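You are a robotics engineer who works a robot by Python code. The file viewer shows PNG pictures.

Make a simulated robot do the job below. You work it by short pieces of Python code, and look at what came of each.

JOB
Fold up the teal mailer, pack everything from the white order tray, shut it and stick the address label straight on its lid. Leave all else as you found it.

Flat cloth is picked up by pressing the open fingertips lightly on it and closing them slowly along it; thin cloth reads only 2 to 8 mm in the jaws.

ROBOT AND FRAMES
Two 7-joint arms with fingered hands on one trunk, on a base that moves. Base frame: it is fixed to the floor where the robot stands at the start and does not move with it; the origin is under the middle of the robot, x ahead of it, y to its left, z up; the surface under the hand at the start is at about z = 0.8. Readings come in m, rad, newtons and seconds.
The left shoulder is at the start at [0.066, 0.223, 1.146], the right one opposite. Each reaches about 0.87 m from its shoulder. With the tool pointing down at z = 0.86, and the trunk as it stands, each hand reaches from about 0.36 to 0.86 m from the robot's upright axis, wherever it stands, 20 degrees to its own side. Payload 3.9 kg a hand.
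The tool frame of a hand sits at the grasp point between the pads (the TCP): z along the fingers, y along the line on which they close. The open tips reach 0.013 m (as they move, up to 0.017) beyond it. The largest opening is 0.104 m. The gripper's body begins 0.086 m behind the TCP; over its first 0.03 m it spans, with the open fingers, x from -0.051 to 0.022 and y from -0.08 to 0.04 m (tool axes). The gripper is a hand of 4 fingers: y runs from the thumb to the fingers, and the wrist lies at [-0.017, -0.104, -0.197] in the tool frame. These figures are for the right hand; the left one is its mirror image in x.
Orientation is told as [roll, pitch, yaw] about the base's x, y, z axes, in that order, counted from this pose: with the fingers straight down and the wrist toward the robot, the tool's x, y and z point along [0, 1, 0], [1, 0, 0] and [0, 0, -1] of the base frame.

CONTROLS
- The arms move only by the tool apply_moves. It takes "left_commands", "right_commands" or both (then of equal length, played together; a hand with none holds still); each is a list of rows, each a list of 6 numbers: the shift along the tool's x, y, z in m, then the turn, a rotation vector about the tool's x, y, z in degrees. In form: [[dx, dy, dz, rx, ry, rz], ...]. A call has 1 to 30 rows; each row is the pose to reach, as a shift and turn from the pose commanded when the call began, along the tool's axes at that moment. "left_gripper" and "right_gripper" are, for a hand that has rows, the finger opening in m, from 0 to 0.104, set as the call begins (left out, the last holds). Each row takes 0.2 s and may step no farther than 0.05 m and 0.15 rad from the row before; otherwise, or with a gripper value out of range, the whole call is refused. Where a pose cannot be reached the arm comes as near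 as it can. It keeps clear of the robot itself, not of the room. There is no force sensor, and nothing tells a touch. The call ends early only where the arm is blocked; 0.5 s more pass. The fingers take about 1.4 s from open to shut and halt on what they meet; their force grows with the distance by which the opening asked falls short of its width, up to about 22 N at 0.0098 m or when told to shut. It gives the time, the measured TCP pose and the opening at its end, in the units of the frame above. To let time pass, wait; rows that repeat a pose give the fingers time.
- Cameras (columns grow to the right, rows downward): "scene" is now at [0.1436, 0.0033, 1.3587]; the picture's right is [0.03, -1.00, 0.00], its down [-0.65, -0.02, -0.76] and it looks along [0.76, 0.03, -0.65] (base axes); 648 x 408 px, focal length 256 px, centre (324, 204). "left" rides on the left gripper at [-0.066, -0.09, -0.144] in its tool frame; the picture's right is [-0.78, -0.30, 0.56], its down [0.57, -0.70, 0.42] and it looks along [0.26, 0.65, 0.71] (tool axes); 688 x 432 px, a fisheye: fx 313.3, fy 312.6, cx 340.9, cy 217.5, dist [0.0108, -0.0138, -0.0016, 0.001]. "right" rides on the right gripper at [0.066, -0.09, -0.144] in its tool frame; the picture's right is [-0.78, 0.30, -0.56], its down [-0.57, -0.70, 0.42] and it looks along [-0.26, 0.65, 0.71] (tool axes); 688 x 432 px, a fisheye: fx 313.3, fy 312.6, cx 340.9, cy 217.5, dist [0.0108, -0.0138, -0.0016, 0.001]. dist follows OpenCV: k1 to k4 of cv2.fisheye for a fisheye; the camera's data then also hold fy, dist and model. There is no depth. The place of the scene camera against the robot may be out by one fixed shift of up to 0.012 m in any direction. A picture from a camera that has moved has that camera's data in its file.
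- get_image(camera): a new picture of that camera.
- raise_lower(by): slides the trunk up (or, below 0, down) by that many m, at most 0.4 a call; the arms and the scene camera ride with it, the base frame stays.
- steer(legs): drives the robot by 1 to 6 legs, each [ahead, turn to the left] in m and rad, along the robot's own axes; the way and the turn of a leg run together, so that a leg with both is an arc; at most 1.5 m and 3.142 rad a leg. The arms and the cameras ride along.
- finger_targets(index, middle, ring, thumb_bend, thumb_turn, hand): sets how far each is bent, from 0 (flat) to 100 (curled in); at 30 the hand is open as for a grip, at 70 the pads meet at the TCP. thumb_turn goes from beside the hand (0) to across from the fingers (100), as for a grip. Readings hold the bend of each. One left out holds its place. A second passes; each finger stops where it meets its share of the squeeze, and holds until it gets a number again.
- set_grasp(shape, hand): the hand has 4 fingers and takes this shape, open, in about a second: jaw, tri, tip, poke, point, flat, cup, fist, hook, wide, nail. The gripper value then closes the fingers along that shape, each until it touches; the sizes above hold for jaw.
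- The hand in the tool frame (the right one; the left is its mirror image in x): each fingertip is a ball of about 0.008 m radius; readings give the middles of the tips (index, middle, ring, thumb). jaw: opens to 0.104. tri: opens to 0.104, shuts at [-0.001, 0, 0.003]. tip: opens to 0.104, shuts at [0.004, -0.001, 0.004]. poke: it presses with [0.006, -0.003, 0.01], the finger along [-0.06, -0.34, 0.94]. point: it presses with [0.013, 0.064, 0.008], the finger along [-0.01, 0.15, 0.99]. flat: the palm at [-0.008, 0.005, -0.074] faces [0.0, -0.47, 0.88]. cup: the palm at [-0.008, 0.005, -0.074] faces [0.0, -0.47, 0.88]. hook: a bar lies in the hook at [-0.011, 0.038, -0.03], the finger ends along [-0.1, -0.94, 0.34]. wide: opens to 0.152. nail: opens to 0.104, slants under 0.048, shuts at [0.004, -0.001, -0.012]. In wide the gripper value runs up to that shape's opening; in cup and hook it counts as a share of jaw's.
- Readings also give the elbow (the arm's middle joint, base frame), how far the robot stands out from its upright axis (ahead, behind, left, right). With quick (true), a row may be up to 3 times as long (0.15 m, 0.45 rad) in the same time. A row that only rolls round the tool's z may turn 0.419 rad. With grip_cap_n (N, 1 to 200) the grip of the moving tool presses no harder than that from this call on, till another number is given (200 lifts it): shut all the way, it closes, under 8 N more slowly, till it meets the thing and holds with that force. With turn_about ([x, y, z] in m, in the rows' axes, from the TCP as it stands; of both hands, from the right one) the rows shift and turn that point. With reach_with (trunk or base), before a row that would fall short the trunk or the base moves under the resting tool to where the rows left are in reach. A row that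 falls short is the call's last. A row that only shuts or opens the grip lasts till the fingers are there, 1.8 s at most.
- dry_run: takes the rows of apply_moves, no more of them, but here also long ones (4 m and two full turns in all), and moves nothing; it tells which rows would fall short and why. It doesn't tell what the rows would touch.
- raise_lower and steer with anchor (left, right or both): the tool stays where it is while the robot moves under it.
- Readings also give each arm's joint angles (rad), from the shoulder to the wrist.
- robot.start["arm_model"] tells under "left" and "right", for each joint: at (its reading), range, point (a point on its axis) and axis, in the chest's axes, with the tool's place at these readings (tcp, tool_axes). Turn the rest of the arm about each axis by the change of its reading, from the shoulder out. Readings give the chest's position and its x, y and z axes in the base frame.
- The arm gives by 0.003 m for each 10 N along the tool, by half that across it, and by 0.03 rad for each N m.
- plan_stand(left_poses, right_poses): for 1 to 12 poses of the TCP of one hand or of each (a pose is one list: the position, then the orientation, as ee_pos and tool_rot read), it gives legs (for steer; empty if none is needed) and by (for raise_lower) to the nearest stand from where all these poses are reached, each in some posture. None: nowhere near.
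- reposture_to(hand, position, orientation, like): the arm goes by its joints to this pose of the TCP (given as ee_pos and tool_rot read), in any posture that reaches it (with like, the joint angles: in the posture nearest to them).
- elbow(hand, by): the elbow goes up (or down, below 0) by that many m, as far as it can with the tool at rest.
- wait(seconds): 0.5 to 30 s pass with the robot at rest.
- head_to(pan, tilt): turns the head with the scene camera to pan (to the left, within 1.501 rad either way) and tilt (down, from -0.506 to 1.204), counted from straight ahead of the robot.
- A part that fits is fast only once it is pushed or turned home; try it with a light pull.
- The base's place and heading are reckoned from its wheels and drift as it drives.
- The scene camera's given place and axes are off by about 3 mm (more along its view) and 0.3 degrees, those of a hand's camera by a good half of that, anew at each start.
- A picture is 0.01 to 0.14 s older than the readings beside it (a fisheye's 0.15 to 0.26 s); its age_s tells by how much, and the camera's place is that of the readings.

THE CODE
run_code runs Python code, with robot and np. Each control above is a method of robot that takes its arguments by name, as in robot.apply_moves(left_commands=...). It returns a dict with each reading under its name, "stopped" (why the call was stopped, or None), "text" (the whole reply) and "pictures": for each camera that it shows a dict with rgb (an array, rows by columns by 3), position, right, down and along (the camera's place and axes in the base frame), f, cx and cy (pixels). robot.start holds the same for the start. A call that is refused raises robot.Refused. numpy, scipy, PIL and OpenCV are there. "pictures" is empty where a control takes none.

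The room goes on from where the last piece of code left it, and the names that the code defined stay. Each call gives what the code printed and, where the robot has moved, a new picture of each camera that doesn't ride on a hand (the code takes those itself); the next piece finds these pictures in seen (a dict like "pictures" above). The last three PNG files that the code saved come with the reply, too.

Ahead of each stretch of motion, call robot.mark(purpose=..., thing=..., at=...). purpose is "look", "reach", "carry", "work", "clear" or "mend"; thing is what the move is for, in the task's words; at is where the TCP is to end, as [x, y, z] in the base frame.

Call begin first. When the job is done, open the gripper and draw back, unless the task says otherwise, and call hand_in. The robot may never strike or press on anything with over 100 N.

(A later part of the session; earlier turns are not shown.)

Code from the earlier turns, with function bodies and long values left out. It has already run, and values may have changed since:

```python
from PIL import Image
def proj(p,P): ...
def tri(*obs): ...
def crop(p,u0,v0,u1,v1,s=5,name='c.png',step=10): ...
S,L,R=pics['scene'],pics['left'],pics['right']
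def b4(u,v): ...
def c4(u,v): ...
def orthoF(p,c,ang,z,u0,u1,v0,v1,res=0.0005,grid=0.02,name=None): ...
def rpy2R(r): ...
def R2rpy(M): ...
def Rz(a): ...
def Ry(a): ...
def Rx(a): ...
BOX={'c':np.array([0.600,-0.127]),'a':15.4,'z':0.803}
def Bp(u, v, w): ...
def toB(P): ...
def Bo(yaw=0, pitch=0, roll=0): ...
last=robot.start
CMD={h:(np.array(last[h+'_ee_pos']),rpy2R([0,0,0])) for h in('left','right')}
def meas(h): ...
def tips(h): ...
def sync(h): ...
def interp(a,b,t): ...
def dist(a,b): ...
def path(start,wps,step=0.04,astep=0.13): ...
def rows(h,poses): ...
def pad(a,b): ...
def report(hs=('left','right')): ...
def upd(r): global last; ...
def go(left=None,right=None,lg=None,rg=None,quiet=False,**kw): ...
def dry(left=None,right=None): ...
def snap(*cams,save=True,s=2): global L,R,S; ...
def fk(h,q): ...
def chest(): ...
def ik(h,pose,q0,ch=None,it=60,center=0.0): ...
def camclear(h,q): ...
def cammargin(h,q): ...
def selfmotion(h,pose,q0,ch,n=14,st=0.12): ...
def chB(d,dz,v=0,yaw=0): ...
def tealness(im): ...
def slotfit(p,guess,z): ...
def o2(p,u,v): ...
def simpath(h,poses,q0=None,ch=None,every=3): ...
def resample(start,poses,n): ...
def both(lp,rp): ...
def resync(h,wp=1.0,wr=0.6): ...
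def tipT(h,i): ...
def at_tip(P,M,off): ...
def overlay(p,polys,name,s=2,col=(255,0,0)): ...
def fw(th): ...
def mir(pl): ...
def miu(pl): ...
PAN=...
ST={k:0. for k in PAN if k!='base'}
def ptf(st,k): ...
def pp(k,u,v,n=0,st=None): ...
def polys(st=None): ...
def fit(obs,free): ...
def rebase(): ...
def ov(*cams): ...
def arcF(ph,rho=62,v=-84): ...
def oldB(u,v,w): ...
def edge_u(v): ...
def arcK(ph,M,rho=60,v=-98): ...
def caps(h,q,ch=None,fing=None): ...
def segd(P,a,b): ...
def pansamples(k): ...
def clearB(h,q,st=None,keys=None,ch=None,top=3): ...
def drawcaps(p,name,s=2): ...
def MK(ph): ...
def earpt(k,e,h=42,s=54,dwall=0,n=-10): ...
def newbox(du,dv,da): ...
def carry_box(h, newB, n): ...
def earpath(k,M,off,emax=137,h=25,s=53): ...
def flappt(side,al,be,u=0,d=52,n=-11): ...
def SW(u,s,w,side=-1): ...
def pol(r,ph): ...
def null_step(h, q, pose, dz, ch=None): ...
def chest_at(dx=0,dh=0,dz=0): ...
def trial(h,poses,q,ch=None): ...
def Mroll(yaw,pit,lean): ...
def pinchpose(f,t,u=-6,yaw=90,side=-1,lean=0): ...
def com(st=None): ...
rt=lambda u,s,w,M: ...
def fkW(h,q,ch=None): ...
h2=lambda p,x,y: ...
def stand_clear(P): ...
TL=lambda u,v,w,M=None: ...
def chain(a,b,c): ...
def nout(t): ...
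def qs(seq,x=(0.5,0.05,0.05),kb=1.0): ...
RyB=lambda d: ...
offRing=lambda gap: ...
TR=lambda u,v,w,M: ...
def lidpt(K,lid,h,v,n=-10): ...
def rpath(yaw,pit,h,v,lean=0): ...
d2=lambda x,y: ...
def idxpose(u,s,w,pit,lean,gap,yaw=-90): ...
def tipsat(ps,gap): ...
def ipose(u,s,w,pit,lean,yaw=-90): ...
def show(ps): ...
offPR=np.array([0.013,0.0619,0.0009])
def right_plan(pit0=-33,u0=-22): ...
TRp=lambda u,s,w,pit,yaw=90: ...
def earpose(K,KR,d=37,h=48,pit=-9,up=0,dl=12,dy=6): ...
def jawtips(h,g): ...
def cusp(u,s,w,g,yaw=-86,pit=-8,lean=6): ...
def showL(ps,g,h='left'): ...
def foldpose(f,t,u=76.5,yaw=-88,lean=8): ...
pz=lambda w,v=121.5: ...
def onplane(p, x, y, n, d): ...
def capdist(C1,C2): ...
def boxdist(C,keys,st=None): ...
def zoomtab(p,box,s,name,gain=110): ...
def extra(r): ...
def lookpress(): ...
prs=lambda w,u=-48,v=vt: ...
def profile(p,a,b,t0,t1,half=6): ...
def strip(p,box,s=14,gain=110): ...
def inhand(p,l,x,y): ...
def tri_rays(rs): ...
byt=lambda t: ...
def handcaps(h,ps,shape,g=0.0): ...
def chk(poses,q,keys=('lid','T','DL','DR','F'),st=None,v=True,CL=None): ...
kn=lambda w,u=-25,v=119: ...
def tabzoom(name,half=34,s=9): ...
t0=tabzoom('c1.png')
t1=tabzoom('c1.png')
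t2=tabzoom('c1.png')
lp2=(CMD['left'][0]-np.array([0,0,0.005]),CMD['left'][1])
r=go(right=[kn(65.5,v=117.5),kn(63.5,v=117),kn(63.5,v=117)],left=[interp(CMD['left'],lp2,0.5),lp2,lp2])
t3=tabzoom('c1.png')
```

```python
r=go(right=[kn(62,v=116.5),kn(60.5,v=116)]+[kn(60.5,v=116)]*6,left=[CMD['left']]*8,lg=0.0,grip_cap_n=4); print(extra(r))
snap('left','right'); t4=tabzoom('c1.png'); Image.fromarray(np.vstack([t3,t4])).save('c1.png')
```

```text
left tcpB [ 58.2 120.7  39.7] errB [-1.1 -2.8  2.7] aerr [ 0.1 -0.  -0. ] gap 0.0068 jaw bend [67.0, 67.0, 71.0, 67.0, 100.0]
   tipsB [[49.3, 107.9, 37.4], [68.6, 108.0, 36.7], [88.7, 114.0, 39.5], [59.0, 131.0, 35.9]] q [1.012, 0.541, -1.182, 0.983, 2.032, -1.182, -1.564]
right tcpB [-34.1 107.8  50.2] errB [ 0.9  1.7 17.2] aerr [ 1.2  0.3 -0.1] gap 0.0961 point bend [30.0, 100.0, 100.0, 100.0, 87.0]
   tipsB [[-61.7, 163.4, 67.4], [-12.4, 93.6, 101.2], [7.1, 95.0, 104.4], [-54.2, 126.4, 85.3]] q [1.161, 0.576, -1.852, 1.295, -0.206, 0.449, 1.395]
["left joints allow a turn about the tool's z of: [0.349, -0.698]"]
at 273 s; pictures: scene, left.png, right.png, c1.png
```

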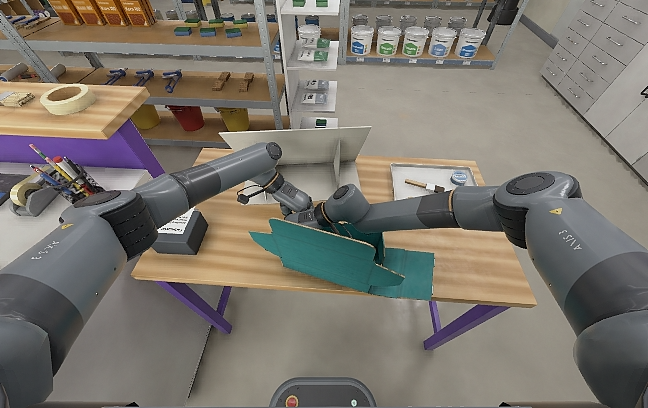

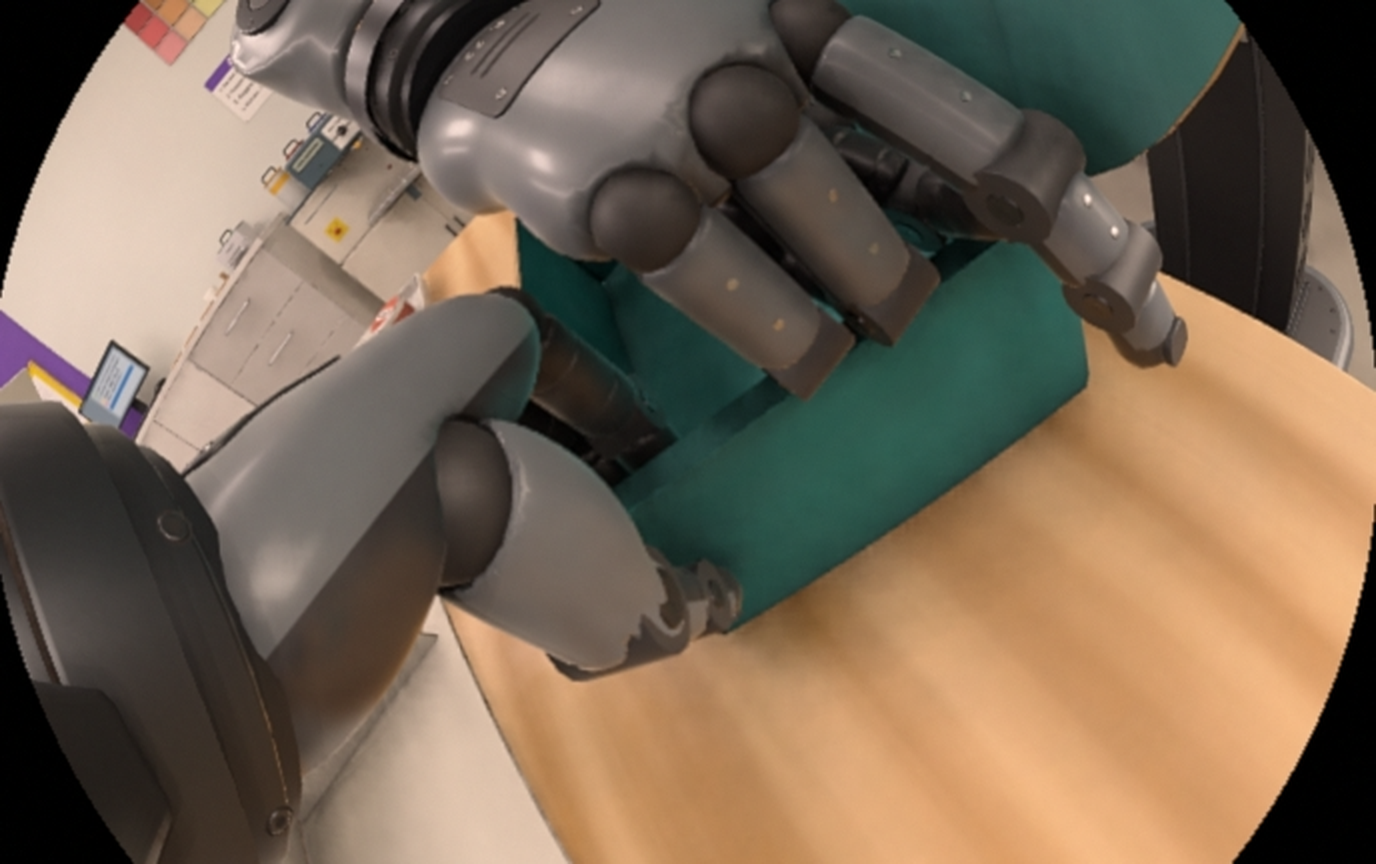

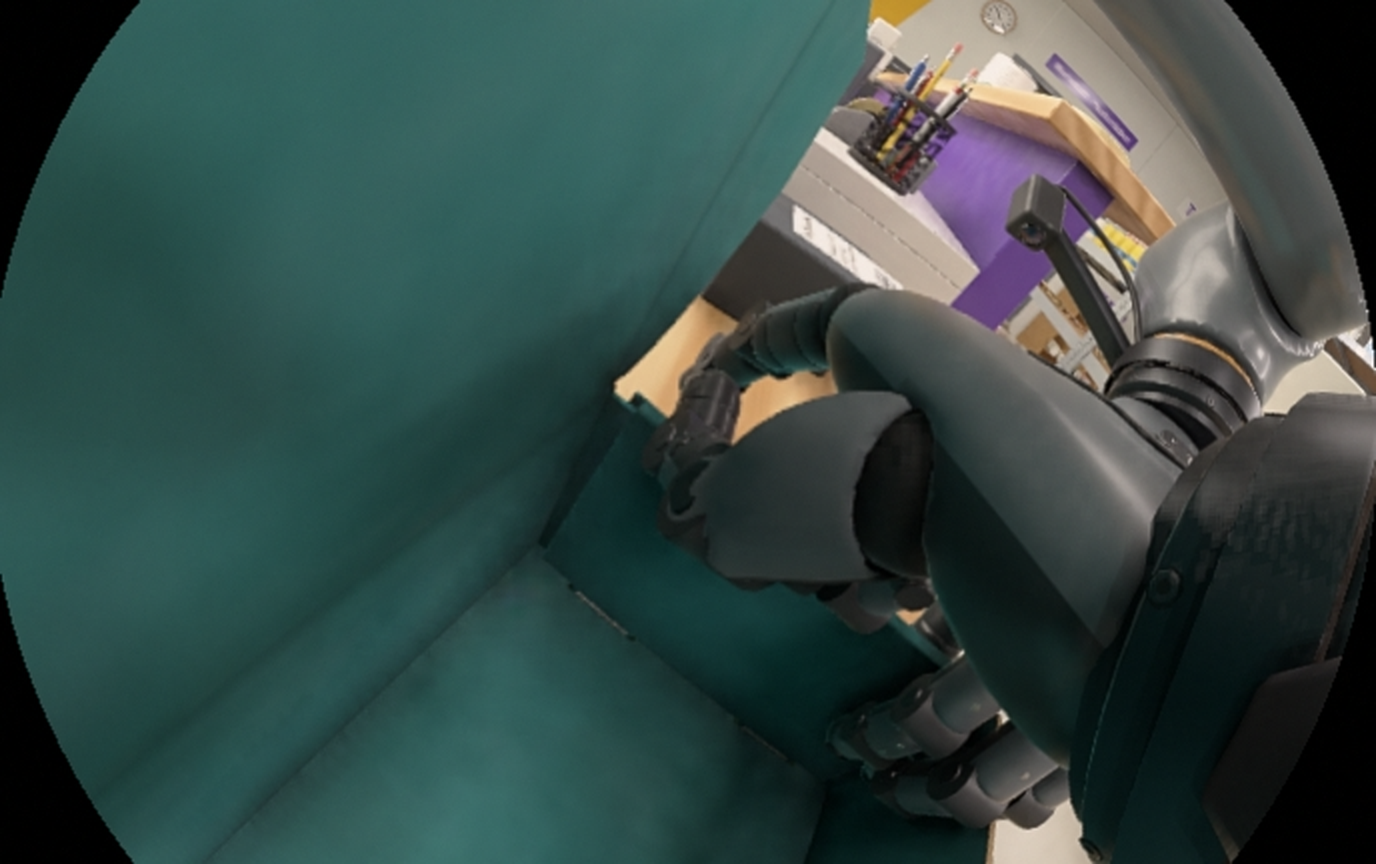

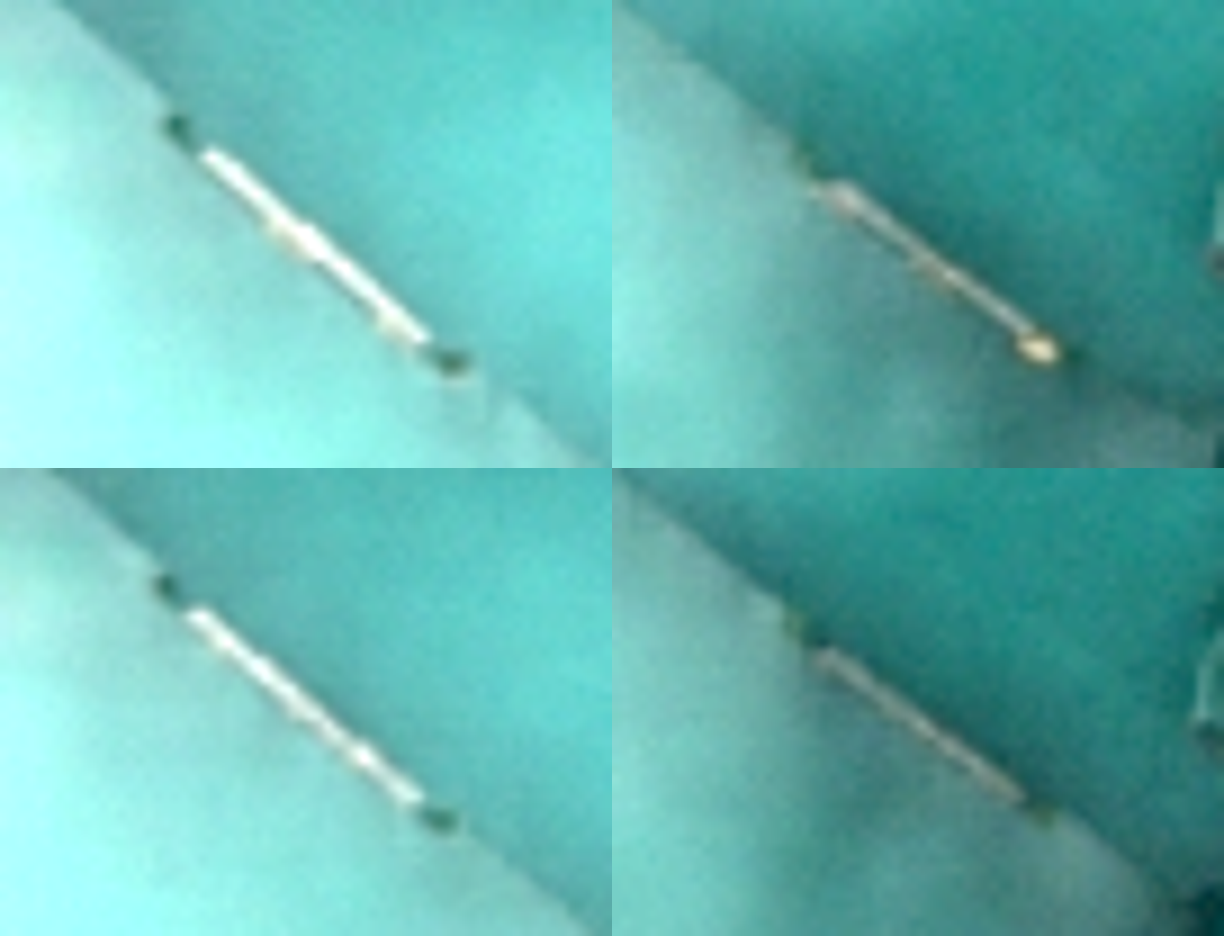

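```python
robot.mark(purpose='work',thing='teal mailer: check that the left roll holds',at=list(map(float,kn(92)[0])))
r=go(right=[kn(70,v=117),kn(80,v=117),kn(92,v=116),kn(92,v=116),kn(92,v=116)]); print(extra(r)); report(['left'])
snap('left','right'); t5=tabzoom('c1.png'); Image.fromarray(np.vstack([t4,t5])).save('c1.png')
```

```text
right tcpB [-35.6 107.   63.6] errB [-0.7  0.9 -0.9] aerr [ 0.   0.1 -0.1] gap 0.0961 point bend [30.0, 100.0, 100.0, 98.0, 87.0]
   tipsB [[-63.3, 163.0, 79.5], [-14.2, 93.8, 114.9], [5.4, 95.4, 118.2], [-55.7, 123.7, 95.8]] q [1.213, 0.613, -1.878, 1.368, -0.22, 0.422, 1.447]
[]
left tcpB [ 58.8 122.4  38.4] errB [-0.6 -1.1  1.4] aerr [ 0.   0.1 -0.1] gap 0.0071 jaw bend [67.0, 67.0, 71.0, 67.0, 100.0]
   tipsB [[49.8, 109.6, 36.1], [68.8, 110.7, 36.1], [89.2, 115.6, 38.1], [57.3, 132.6, 34.8]] q [1.012, 0.546, -1.182, 0.991, 2.032, -1.182, -1.56]
at 275 s; pictures: scene, left.png, right.png, c1.png
```

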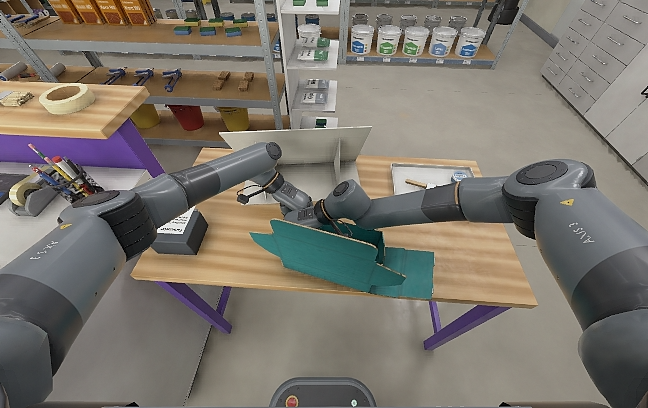

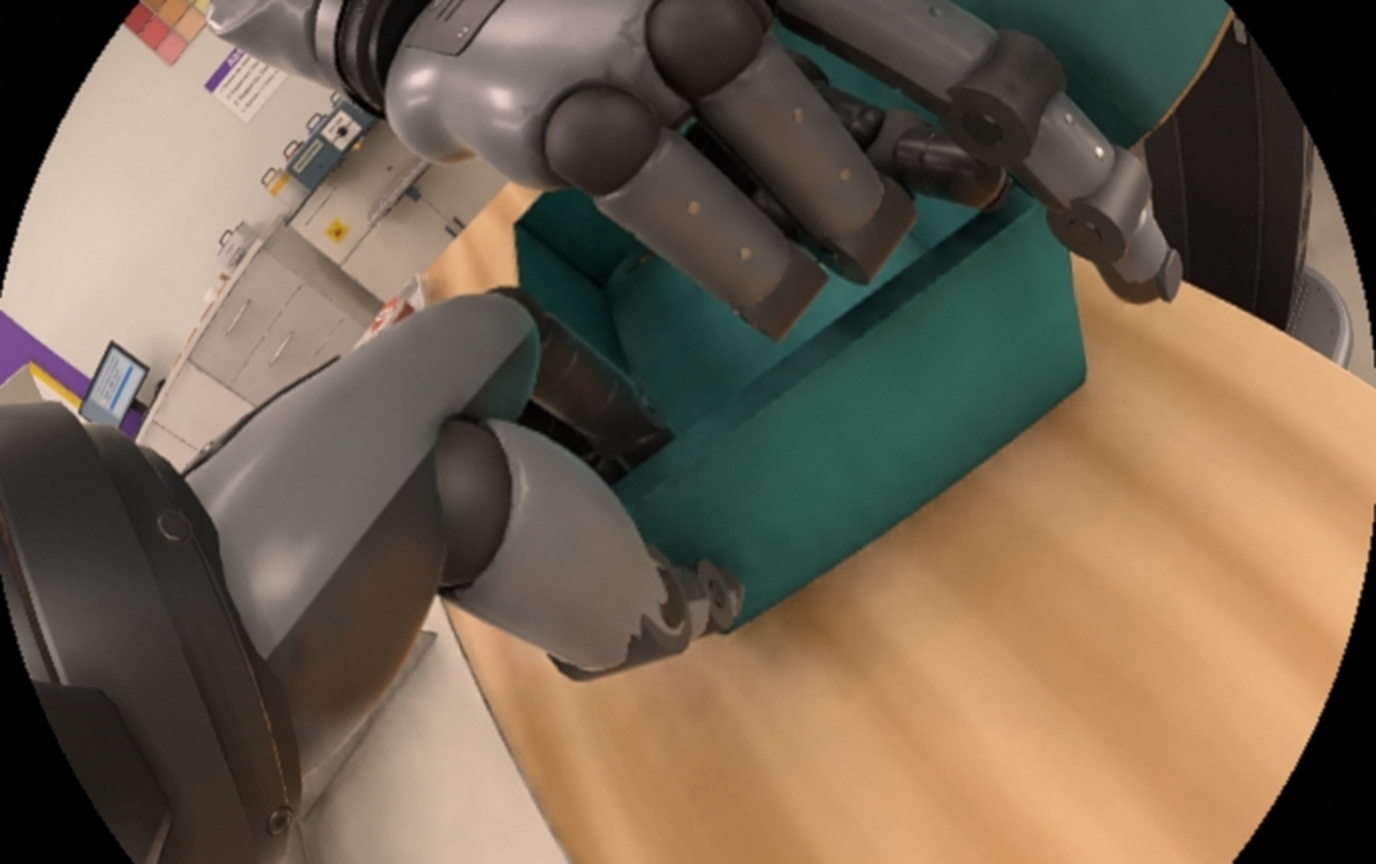

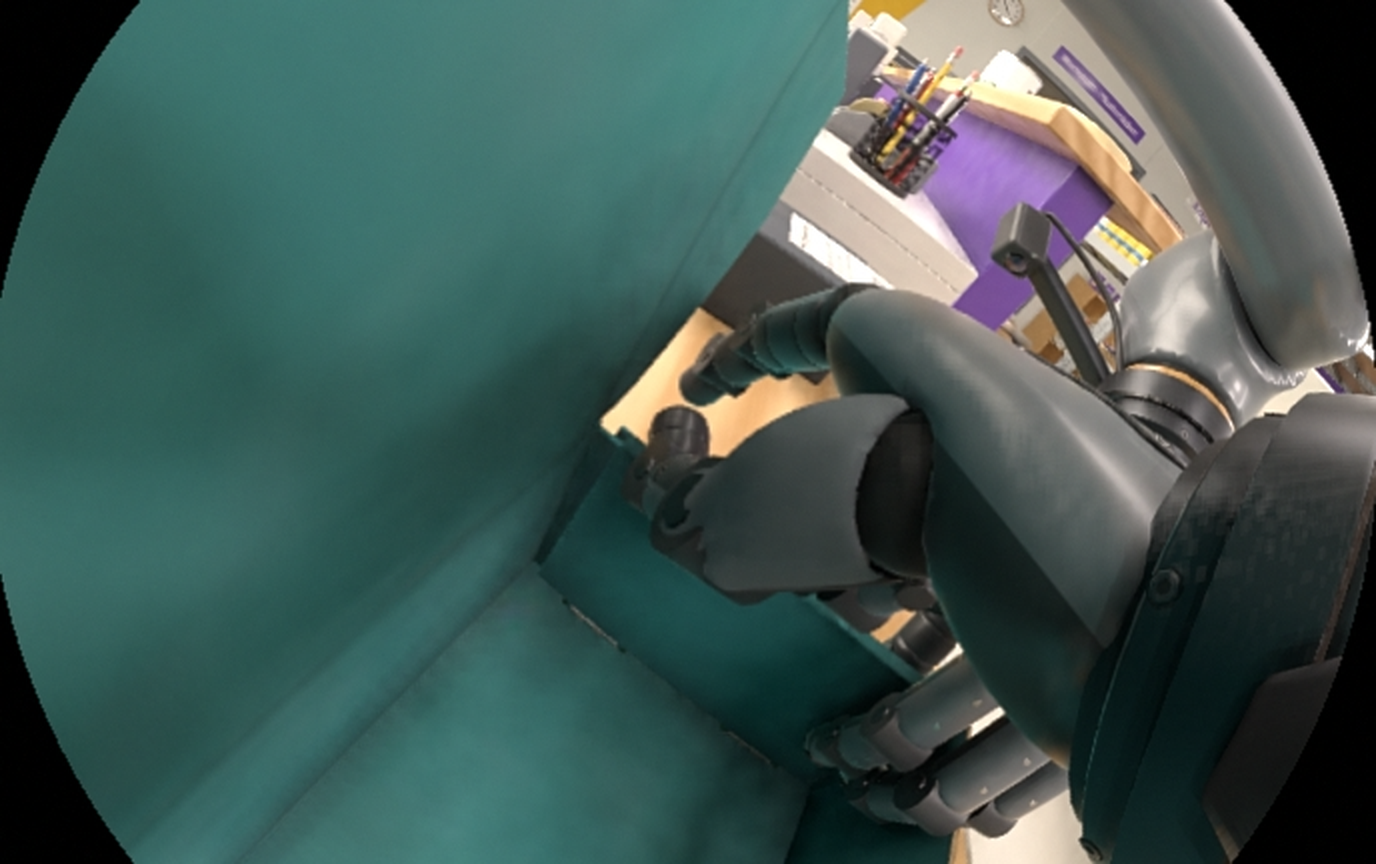

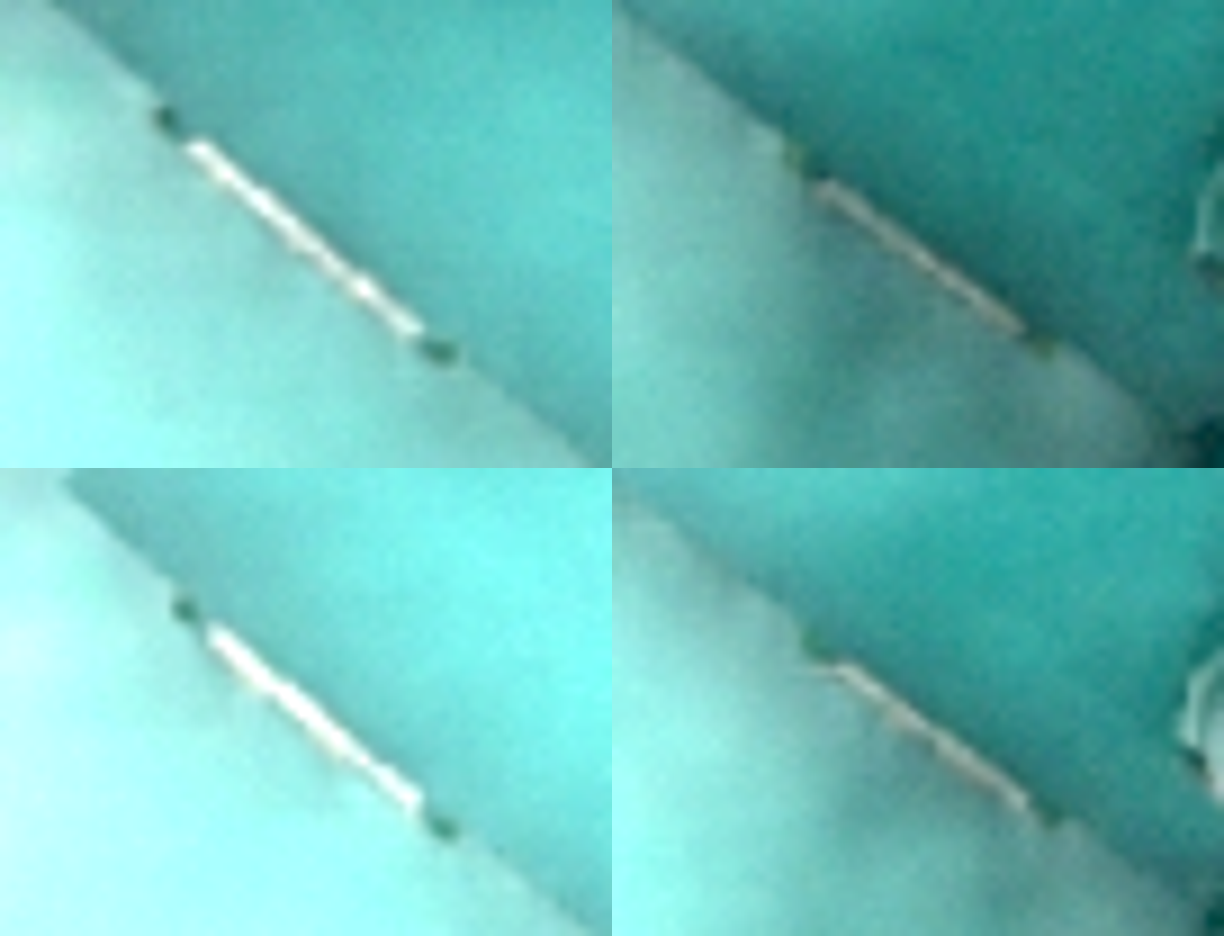

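```python
r=go(left=[CMD['left']]*4,lg=0.04,grip_cap_n=200); print(extra(r))
snap('scene','left','right'); t6=tabzoom('c1.png'); Image.fromarray(np.vstack([t5,t6])).save('c1.png')
```

```text
left tcpB [ 58.9 122.5  37. ] errB [-0.5 -1.   0. ] aerr [ 0.   0.1 -0.1] gap 0.0401 jaw bend [55.0, 55.0, 55.0, 55.0, 100.0]
   tipsB [[48.8, 95.0, 35.6], [69.4, 94.2, 35.7], [90.6, 93.3, 39.6], [60.3, 151.0, 30.4]] q [1.011, 0.545, -1.182, 0.99, 2.032, -1.182, -1.564]
["left joints allow a turn about the tool's z of: [0.349, -0.698]"]
at 277 s; pictures: scene, left.png, right.png, c1.png
```

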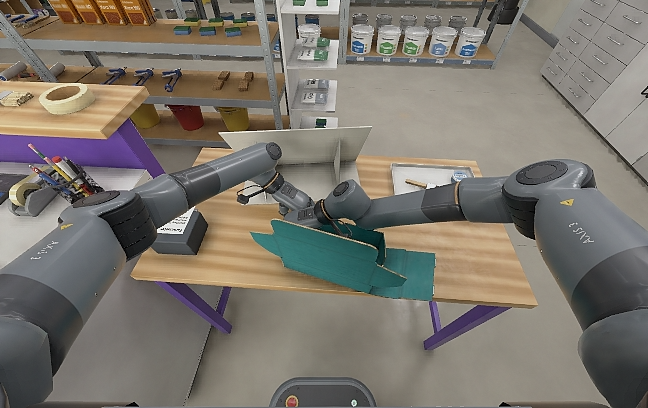

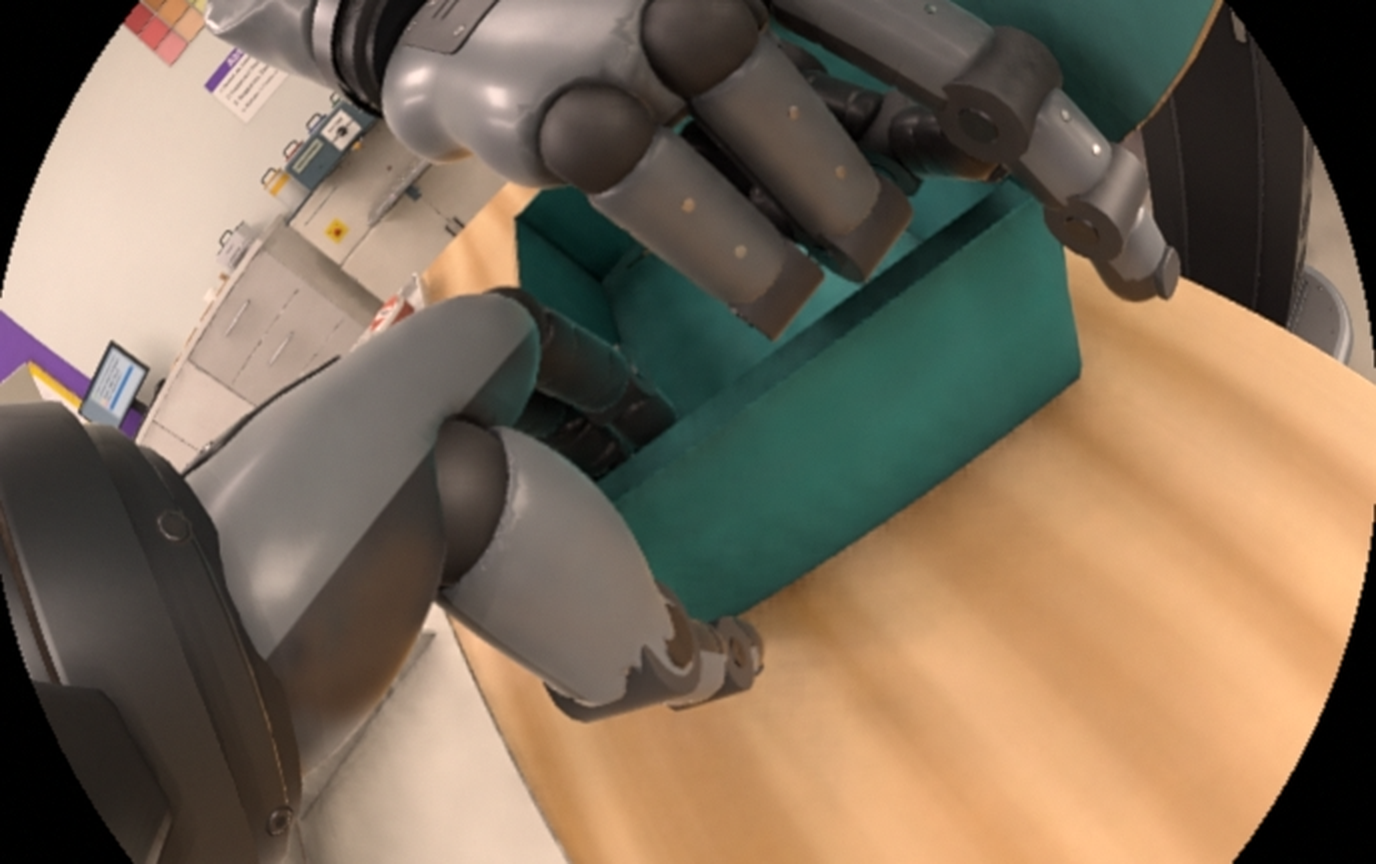

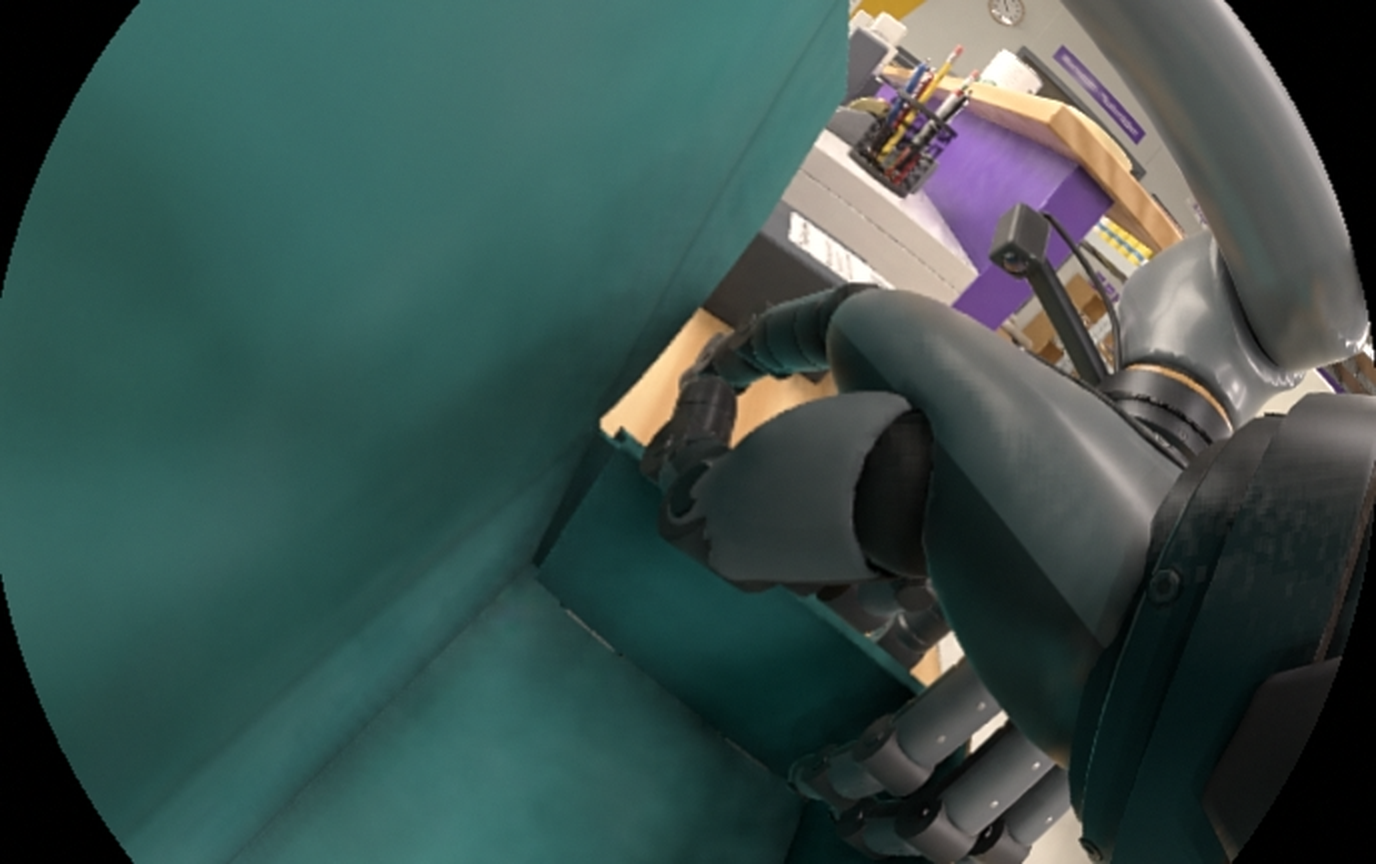

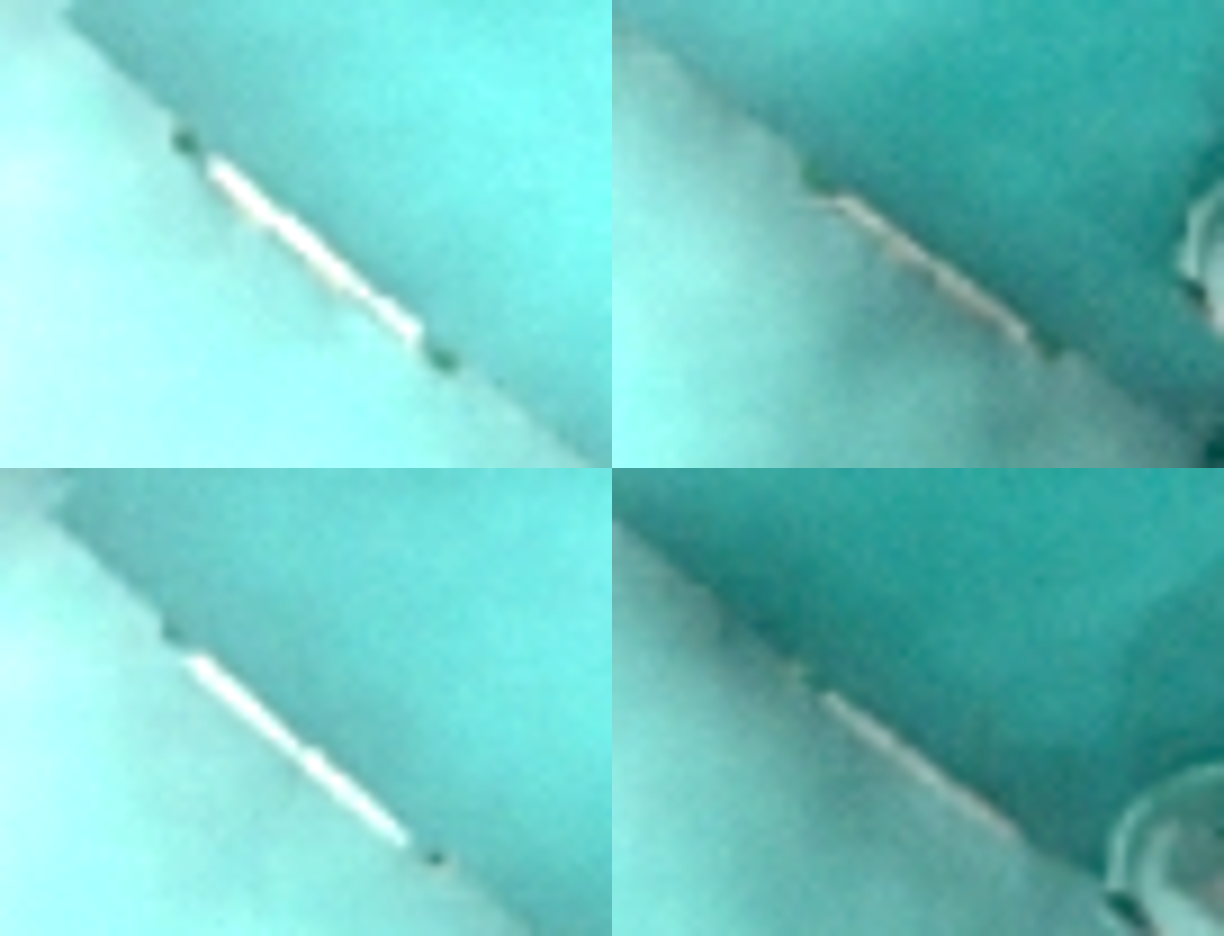

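```python
import inspect
snap('scene','left','right',save=True)
print(BOX, ST)
print(PAN.keys())
```

```text
{'c': array([ 0.58302451, -0.16769709]), 'a': -2.18335379992636, 'z': 0.8035} {'F': 85, 'K': 86.5, 'FL': 89, 'FR': 72.87268348194141, 'KL': 89, 'KR': 86, 'lid': 0, 'T': 0.0, 'DL': 0.0, 'DR': 0.0, 'AL': 88, 'BL': 50, 'CL': 130, 'AR': 25, 'BR': 0, 'CR': 0, 'du': 0.0, 'dv': 0.0, 'dw': 0, 'da': 0.0, 'pit': 0, 'rol': 0}
dict_keys(['base', 'F', 'K', 'FL', 'FR', 'KL', 'KR', 'lid', 'T', 'DL', 'DR', 'AL', 'BL', 'CL', 'AR', 'BR', 'CR'])
at 277 s; pictures: scene.png, left.png, right.png
```

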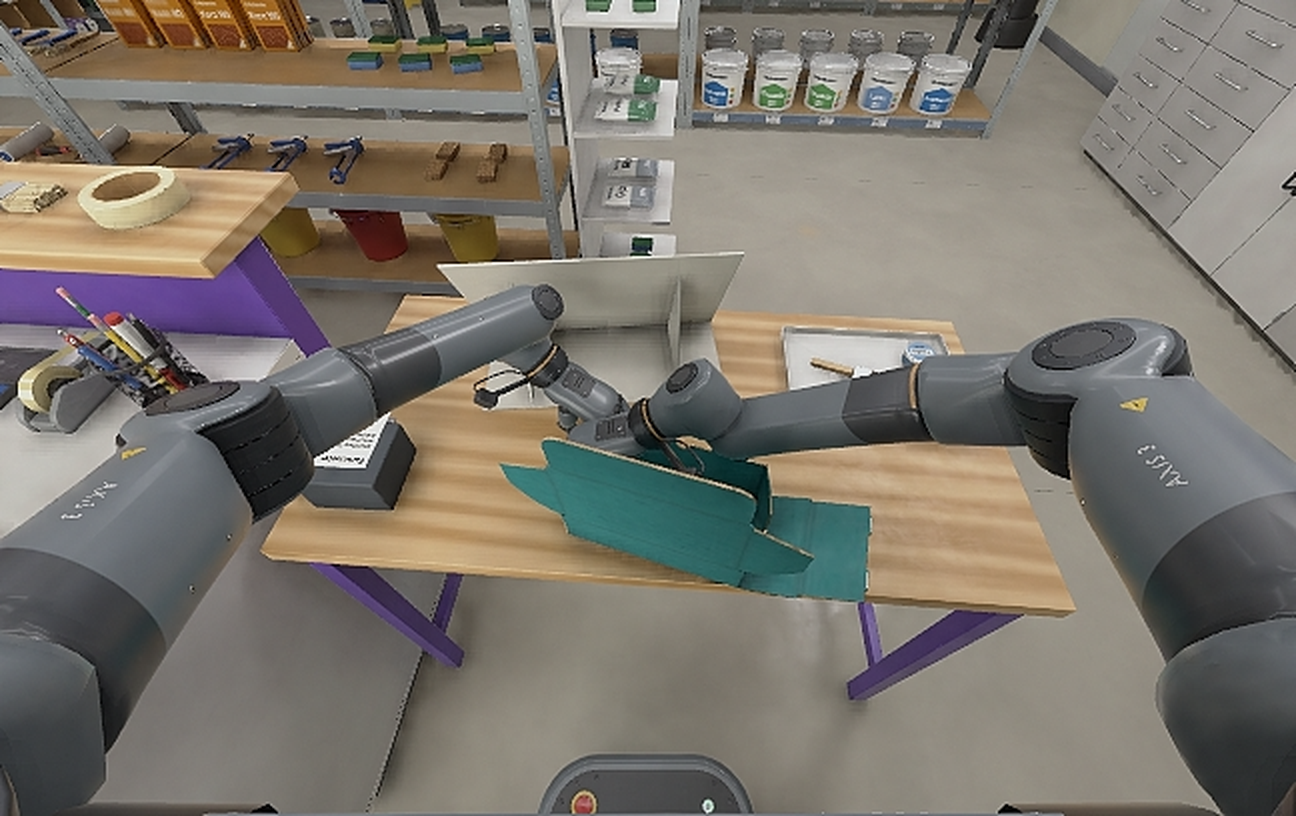

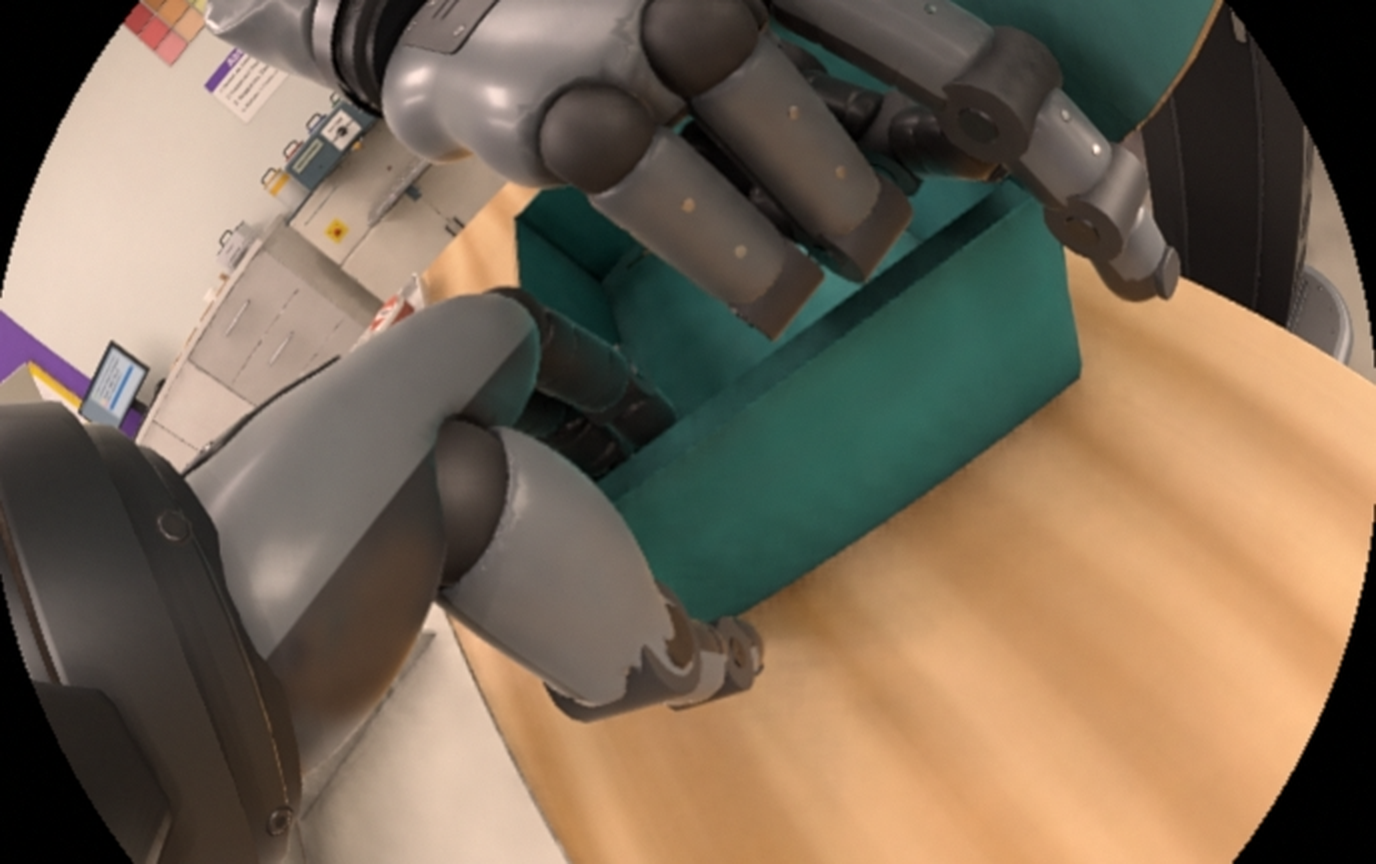

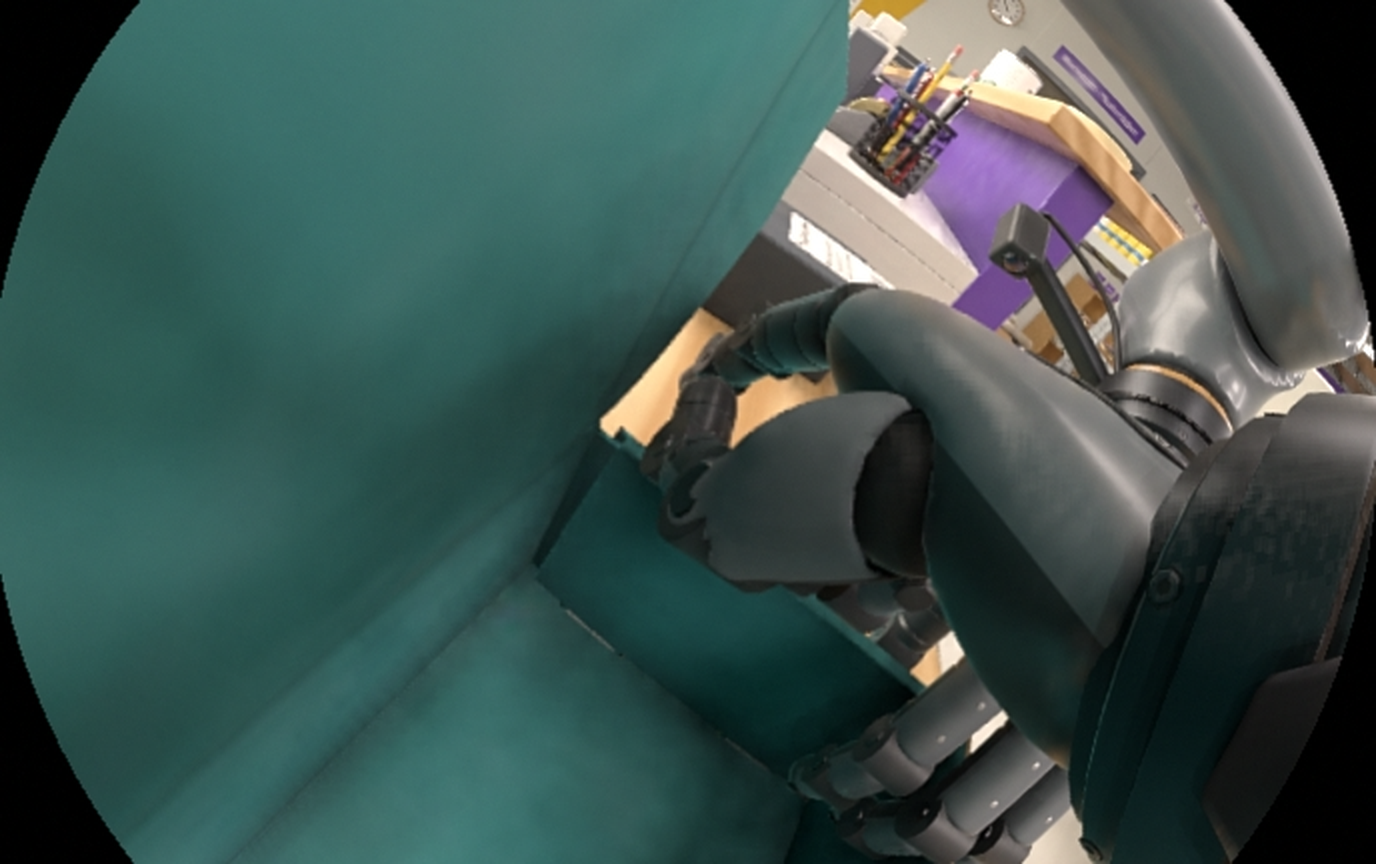

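```python
ST.update(K=84,F=85,KR=76,FR=75,AR=23)
ov('scene')
app,lift,fold=right_plan()
r0=CMD['right']
w1=(r0[0]+Rz(BOX['a'])@np.array([0.012,-0.01,0.05]),r0[1])
w2=TRp(5,20,150,-11,100)  # s=20 from right wall?? check
print(toB(w2[0]))
for p in app: print(toB(p[0]).round(0))
```

```text
[  28.38365712 -162.25129322  139.07238765]
[ -39. -374.   90.]
[  -9. -355.    7.]
[  -9. -345.  -19.]
[  -9. -317.  -19.]
at 277 s; pictures: scene.png
```

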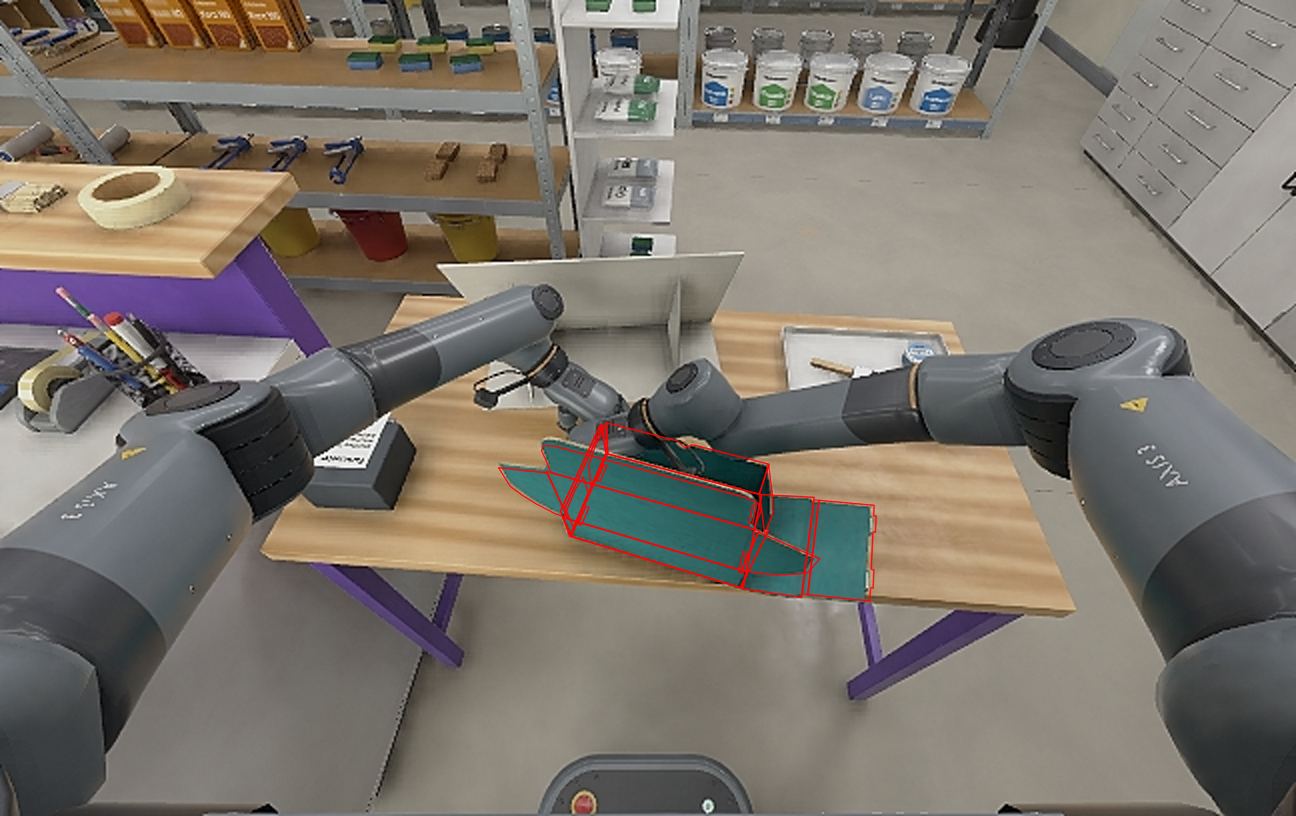

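```python
ql=np.array(last['left_joint angles']); qr=np.array(last['right_joint angles'])
def lfloor(v=78,w=8,pit=3,g=0.07,um=64,yaw=-90):
    M=Bo(yaw,pit); T=jawtips('left',g); return (Bp(um,v,w)-M@T[1],M)
for pit in (-6,-2,2,6):
    ps=lfloor(pit=pit); o,q=trial('left',path(CMD['left'],[ps],0.01,0.03),ql); print(pit,toB(ps[0]).round(0),o[-1].round(3),q.round(2),toB(ps[0]+jawtips('left',0.07)@ps[1].T).round(0).tolist())
print(toB(tips('left')).round(1), np.degrees(R2rpy(Rz(-BOX['a'])@CMD['left'][1])))
r0=CMD['right']
w1=(r0[0]+Rz(BOX['a'])@np.array([0.004,-0.02,0.045]),r0[1])
w2=at_tip(Bp(-15,-10,150),Bo(98,-16),offPR)
w3=TRp(-20,-140,135,-26,92)
w4=TRp(-22,-185,85,-33); w5=TRp(-22,-178,45,-33); w6=TRp(-22,-140,36,-33)
rp=path(r0,[w1,w2,w3,w4,w5,w6],0.045)
CL={**caps('left',ql),**handcaps('left',CMD['left'],'jaw',0.04)}
q=chk(rp,qr,keys=('lid','T','DL','DR','F','CR','FR','KR'),CL=CL)
```

```text
-6 [ 53. 121.   7.] [47.734  0.     0.845  0.965] [ 0.96  0.52 -1.19  0.97  2.02 -1.11 -1.59] [[43.0, 78.0, 8.0], [64.0, 78.0, 8.0], [86.0, 78.0, 12.0], [53.0, 164.0, 1.0]]
-2 [ 53. 121.  10.] [44.292  0.     0.899  1.05 ] [ 0.98  0.55 -1.24  1.05  1.96 -1.07 -1.5 ] [[43.0, 78.0, 8.0], [64.0, 78.0, 8.0], [86.0, 78.0, 12.0], [53.0, 165.0, 7.0]]
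2 [ 53. 121.  13.] [40.624  0.     0.957  1.12 ] [ 1.01  0.57 -1.29  1.12  1.91 -1.03 -1.41] [[43.0, 78.0, 8.0], [64.0, 78.0, 8.0], [86.0, 78.0, 12.0], [53.0, 164.0, 13.0]]
6 [ 53. 120.  16.] [36.708  0.     0.987  1.179] [ 1.04  0.59 -1.34  1.18  1.84 -1.   -1.31] [[43.0, 78.0, 8.0], [64.0, 78.0, 8.0], [86.0, 78.0, 12.0], [53.0, 164.0, 19.0]]
[[ 48.8  95.   35.6]
 [ 69.4  94.2  35.7]
 [ 90.6  93.3  39.6]
 [ 60.3 151.   30.4]] [ -1.00550715  -5.99908282 -91.82142154]
[-61. 151. 101.] [50.68  0.    0.68  1.44] (15, 'dI', 'DL') (21, 'dR', 'palmI')
[-59. 141. 124.] [52.24  0.    0.68  1.52] (20, 'dI', 'DL') (28, 'pR', 'palmI')
[-48. 103. 130.] [49.84  0.    0.7   1.63] (31, 'dI', 'lid') (40, 'pR', 'palmI')
[-37.  66. 137.] [46.95  0.    0.73  1.72] (39, 'cam', 'T') (70, 'pR', 'palmI')
[-26.  28. 143.] [43.48  0.    0.72  1.79] (54, 'dI', 'lid') (85, 'dI', 'palmI')
[-15. -10. 150.] [39.29  0.    0.66  1.85] (66, 'dI', 'lid') (110, 'dI', 'palmI')
[-16. -52. 148.] [32.65  0.    0.63  1.88] (65, 'dI', 'lid') (147, 'dI', 'pI')
[-17. -95. 145.] [25.7   0.    0.62  1.9 ] (63, 't2', 'DR') (183, 'dI', 'pI')
[ -17. -137.  143.] [19.18  0.    0.62  1.89] (61, 't2', 'DR') (221, 'dI', 'pI')
[ -18. -179.  140.] [13.74  0.    0.65  1.86] (61, 'dI', 'DR') (260, 'dI', 'pI')
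[ -19. -222.  138.] [9.58 0.   0.7  1.81] (73, 'dI', 'DR') (300, 'dI', 'pI')
[ -20. -264.  135.] [6.01 0.   0.78 1.73] (65, 'dI', 'CR') (341, 'dI', 'pI')
[ -21. -287.  110.] [3.95 0.   0.92 1.59] (42, 'dI', 'CR') (360, 'dI', 'pI')
[ -22. -309.   85.] [2.39 0.   0.82 1.42] (37, 'dI', 'CR') (381, 'dI', 'pI')
[ -22. -302.   45.] [1.89 0.   0.81 1.29] (28, 'dI', 'CR') (375, 'dI', 'pI')
[ -22. -264.   36.] [1.87 0.   0.91 1.35] (7, 'dI', 'CR') (339, 'dI', 'pI')
at 277 s; pictures: none, as the robot has not moved
```

```python
ov('left','right')
```

```text
at 277 s; pictures: left.png, right.png
```

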